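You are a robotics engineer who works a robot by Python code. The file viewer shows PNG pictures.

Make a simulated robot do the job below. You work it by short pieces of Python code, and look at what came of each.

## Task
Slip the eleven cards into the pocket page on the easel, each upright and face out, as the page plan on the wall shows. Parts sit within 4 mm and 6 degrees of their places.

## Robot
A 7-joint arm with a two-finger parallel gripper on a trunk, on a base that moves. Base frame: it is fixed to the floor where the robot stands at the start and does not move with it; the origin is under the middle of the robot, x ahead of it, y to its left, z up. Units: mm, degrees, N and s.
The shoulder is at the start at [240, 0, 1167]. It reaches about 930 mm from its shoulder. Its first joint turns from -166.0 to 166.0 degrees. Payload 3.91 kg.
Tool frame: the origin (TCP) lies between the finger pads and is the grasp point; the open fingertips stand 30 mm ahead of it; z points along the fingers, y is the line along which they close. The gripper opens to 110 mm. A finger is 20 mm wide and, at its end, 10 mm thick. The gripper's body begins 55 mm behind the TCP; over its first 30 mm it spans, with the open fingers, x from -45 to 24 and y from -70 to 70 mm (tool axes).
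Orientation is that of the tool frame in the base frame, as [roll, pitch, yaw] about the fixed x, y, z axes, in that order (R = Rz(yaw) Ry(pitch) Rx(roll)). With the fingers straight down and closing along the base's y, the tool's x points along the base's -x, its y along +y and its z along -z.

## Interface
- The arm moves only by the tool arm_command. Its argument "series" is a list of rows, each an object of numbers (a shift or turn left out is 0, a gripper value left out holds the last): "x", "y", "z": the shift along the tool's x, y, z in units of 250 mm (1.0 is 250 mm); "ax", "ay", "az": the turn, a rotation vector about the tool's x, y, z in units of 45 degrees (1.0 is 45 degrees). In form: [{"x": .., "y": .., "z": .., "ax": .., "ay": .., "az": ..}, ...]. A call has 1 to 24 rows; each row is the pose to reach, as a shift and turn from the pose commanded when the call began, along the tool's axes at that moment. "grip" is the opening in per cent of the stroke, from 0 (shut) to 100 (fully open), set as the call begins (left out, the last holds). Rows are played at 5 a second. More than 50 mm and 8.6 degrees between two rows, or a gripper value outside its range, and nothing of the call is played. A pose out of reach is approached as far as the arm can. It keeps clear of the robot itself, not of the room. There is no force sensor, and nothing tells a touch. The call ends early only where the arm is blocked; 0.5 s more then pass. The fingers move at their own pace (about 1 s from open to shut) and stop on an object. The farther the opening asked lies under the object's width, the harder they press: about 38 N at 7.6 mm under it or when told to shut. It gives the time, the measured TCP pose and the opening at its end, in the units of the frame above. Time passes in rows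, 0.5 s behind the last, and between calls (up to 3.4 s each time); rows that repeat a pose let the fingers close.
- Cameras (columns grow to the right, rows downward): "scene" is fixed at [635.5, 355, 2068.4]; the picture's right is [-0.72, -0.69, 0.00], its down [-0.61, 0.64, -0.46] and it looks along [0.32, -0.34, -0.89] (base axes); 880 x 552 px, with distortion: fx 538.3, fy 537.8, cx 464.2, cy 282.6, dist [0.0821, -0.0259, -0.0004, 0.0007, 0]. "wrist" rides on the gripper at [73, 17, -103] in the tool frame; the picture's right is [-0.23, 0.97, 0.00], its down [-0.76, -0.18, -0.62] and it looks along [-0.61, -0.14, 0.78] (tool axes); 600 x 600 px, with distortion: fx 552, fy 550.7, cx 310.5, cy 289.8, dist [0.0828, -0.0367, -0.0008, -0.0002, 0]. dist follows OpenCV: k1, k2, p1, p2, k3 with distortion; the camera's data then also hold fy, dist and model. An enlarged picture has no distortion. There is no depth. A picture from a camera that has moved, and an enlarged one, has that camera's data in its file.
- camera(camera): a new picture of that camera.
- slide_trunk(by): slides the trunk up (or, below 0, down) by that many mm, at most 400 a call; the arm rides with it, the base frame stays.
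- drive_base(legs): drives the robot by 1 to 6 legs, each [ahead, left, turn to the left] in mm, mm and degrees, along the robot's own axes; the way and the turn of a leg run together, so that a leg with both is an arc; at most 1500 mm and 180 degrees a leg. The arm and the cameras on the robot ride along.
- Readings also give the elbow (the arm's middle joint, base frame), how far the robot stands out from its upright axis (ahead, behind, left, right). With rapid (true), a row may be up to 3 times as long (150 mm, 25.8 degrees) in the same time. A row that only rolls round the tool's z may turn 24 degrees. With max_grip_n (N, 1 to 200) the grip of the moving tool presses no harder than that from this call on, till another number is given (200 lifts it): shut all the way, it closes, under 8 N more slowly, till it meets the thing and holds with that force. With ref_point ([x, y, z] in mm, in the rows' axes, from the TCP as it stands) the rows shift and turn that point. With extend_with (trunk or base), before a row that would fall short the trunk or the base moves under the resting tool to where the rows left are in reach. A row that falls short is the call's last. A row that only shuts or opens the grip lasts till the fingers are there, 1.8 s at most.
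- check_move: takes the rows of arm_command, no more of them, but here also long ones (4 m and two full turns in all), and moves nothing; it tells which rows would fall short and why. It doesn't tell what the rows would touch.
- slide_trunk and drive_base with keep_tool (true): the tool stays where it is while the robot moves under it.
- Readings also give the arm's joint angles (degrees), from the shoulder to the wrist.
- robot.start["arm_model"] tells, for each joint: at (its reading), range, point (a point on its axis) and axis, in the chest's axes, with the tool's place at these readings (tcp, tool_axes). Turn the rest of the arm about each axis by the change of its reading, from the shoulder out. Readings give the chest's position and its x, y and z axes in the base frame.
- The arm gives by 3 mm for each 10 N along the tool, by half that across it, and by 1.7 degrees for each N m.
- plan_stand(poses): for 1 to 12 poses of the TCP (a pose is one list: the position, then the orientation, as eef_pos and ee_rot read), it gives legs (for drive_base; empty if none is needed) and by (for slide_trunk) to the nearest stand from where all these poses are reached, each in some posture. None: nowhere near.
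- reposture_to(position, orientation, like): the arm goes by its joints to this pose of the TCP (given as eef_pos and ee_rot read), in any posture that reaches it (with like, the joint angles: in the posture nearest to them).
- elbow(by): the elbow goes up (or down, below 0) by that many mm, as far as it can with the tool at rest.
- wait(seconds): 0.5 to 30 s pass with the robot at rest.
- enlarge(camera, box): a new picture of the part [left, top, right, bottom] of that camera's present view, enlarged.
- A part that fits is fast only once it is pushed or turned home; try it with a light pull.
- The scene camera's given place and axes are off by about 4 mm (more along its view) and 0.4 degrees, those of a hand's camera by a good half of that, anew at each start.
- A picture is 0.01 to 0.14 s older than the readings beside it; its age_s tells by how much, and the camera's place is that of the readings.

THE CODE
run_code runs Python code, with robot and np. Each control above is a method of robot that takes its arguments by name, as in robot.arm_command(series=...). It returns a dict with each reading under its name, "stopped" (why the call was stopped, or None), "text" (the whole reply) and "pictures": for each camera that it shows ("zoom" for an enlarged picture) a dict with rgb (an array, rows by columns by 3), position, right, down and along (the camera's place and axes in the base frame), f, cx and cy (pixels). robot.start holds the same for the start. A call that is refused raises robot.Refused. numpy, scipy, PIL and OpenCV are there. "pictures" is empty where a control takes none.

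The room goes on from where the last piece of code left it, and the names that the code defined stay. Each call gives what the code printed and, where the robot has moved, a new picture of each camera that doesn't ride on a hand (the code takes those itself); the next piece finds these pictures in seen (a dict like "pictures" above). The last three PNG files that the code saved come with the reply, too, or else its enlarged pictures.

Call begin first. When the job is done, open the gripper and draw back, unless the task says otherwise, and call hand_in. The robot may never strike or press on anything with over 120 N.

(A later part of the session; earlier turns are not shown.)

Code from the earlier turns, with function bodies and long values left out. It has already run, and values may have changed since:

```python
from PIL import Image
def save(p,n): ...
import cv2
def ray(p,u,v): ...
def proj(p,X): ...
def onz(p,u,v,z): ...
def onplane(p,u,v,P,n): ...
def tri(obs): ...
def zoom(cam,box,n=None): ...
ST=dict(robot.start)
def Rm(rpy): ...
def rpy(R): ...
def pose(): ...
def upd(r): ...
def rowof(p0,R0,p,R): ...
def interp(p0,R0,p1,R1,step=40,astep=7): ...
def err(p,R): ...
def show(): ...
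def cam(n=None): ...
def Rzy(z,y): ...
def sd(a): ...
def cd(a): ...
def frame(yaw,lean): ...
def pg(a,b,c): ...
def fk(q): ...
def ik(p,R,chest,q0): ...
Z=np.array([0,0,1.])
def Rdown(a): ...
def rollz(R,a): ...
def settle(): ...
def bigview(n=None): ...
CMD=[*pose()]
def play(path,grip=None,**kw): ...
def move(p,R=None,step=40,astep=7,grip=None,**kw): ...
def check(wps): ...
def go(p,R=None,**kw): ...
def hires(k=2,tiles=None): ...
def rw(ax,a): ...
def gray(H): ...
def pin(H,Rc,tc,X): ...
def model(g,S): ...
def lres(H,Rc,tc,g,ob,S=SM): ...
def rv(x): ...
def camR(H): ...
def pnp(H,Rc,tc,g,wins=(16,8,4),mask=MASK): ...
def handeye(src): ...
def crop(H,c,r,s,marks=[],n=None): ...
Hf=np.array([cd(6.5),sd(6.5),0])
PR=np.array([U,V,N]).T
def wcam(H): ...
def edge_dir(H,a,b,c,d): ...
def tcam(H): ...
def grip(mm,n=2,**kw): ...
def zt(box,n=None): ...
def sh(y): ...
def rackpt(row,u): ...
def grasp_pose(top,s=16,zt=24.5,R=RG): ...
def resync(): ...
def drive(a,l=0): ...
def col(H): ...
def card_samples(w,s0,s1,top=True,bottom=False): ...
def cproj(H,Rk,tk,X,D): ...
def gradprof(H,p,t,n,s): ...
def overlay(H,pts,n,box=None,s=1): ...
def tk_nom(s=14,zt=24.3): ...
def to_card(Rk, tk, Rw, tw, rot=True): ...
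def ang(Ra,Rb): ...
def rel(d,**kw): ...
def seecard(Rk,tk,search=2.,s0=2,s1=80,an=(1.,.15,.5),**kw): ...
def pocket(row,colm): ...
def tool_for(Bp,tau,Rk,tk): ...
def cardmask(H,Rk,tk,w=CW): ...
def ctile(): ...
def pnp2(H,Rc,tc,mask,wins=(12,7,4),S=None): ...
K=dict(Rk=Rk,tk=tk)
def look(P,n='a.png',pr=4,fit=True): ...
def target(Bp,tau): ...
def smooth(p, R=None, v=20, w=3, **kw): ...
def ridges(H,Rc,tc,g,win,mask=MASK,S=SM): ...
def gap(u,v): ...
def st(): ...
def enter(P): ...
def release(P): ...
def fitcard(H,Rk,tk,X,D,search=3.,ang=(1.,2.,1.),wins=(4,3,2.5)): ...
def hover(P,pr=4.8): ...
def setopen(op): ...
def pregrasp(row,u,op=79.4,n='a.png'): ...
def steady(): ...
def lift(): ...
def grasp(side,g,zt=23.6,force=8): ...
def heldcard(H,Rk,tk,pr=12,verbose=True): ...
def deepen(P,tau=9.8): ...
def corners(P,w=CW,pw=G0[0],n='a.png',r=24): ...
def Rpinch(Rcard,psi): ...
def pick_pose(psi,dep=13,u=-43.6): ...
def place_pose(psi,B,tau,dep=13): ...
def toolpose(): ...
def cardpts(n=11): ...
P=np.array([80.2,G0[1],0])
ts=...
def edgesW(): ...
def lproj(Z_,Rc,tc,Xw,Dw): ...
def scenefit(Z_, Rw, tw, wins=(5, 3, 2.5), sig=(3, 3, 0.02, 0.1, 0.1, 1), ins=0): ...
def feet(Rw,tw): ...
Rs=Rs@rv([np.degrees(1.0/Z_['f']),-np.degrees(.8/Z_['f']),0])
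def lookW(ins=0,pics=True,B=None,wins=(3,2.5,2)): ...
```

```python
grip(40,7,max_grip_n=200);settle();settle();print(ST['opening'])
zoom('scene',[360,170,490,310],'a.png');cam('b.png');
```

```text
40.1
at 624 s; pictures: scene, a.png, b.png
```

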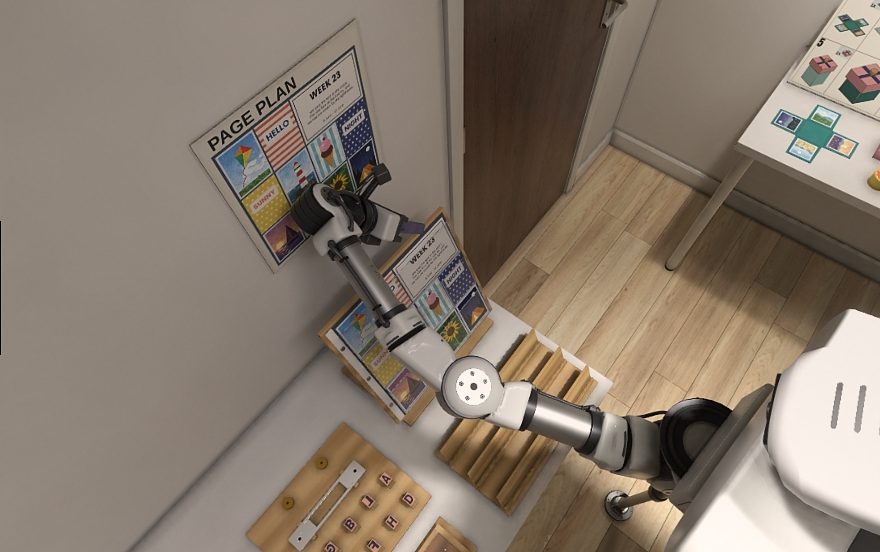

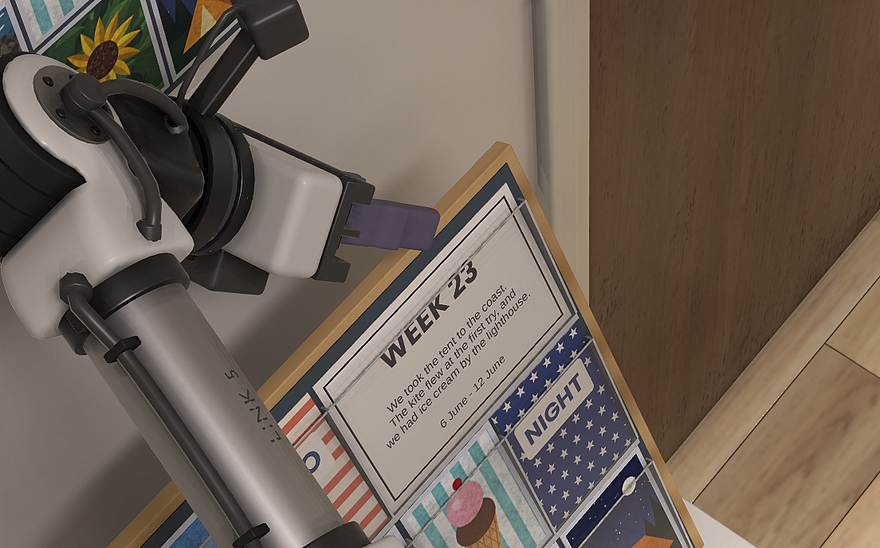

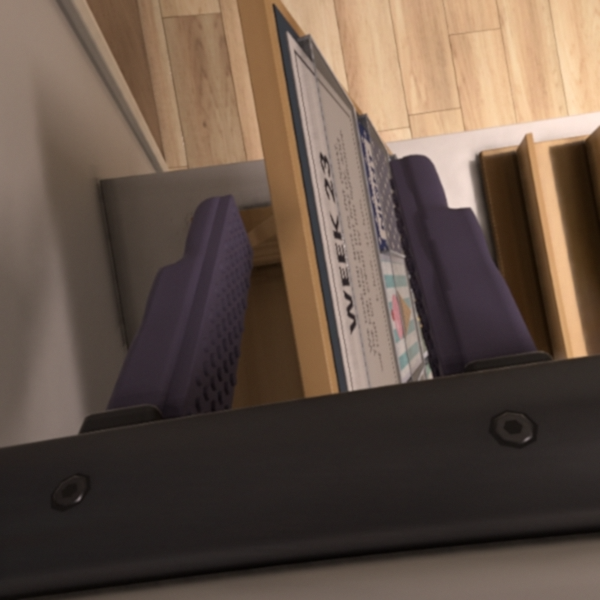

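```python
smooth(CMD[0]+Z*30-Hf*30,v=12);smooth(np.array([900,180,1230.]),rollz(Rdown(80),-270),v=40,w=6)
grip(110,6,max_grip_n=200);drive(-230);show()
F=dict(zoom('scene',[305,195,505,435]))
a=np.arange(-195,185,1/3.);b=np.arange(160,-215,-1/3.);A_,B_=np.meshgrid(a,b)
uv=pin(F,Rs,ts,np.c_[A_.ravel(),B_.ravel(),np.full(A_.size,-4.6)]).reshape(*A_.shape,2).astype(np.float32)
# sharper: four 3x tiles
im=np.zeros((*A_.shape,3),np.uint8)
for box in([305,195,505,435],[310,270,430,350],[380,200,500,280],[390,260,510,340],[340,330,460,410],[380,310,500,390],[340,355,460,435],[345,245,465,325]):
    z=zoom('scene',box);uv=pin(z,Rs,ts,np.c_[A_.ravel(),B_.ravel(),np.full(A_.size,-4.6)]).reshape(*A_.shape,2).astype(np.float32)
    h,w=z['rgb'].shape[:2];m=(uv[...,0]>2)&(uv[...,0]<w-3)&(uv[...,1]>2)&(uv[...,1]<h-3)
    im[m]=cv2.remap(np.asarray(z['rgb']).astype(np.uint8),uv[...,0],uv[...,1],cv2.INTER_CUBIC)[m]
for j in range(3):
    for i in range(4):
        for da in(-38.1,38.1):
            if j==0 and((i==2 and da>0)or(i==3 and da<0)):continue
            x,y=((i-1.5)*80.2+da+195)*3,(160-((1-j)*107.93+13.9))*3;cv2.circle(im,(int(round(x)),int(round(y))),2,(255,0,0),-1)
Image.fromarray(im).save('a.png');zoom('scene',[170,10,410,280],'b.png');
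```

```text
{'clock': 633.8, 'eef_pos': [671.6, 181.3, 1233.0], 'ee_rot': [-169.9, -0.1, -83.3], 'opening': 109.6, 'joint angles': [-84.5, 111.5, 64.6, 105.9, -112.7, -98.5, -126.1], 'elbow': [329.1, 323.1, 1314.2], 'trunk travel left (down, up)': [-684.0, -1.0], 'robot x, y, heading': [24.5, 2.7, -0.2]}
at 634 s; pictures: scene, a.png, b.png
```

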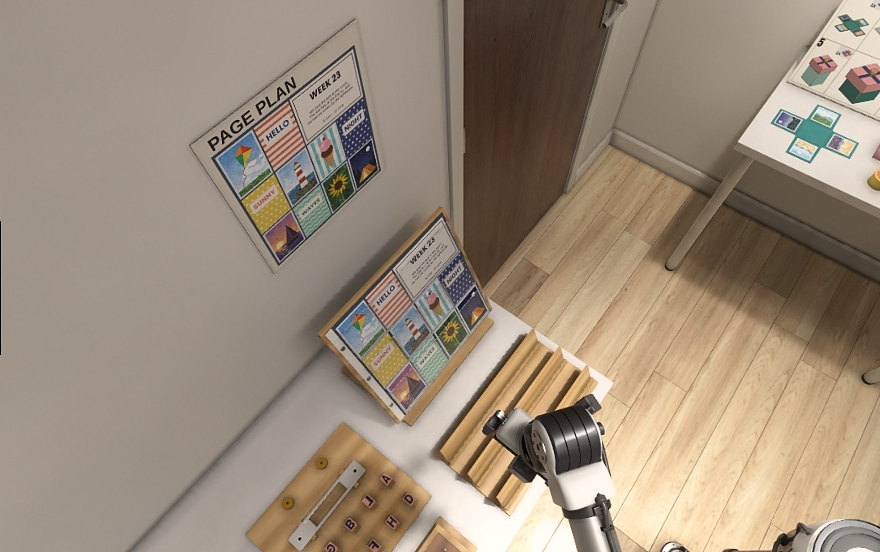

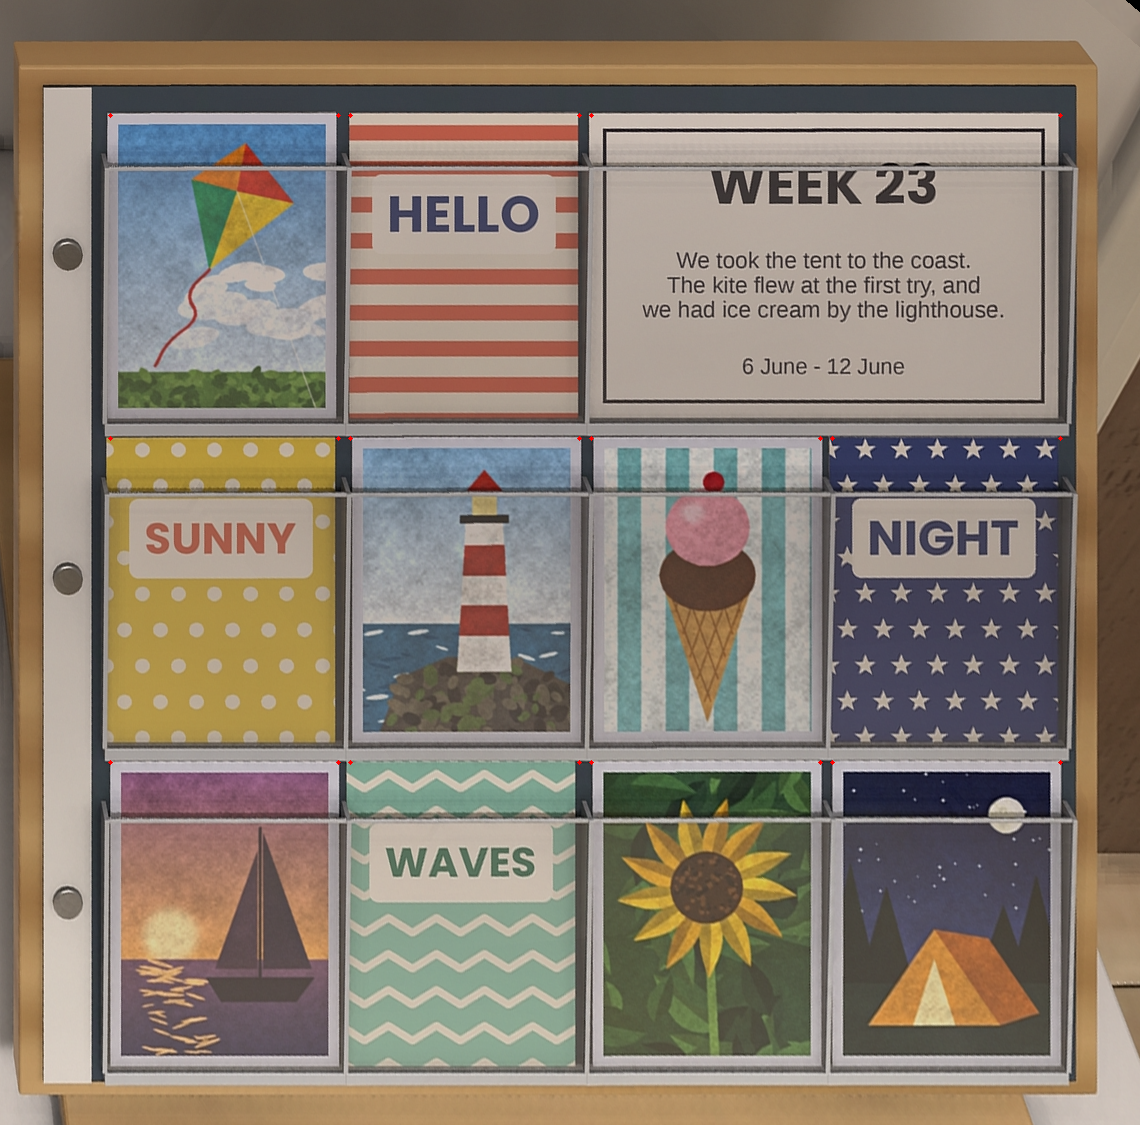

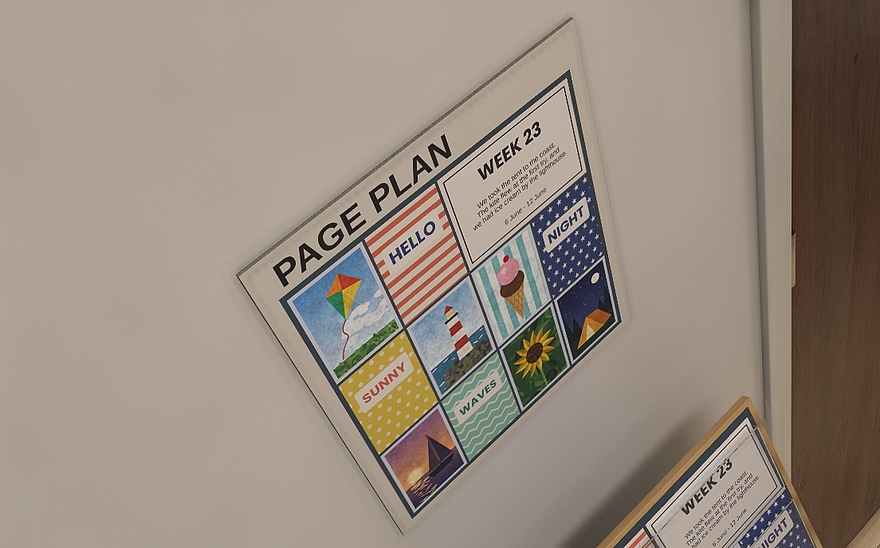

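Request:
hand_in()

```text
Handed in.
```

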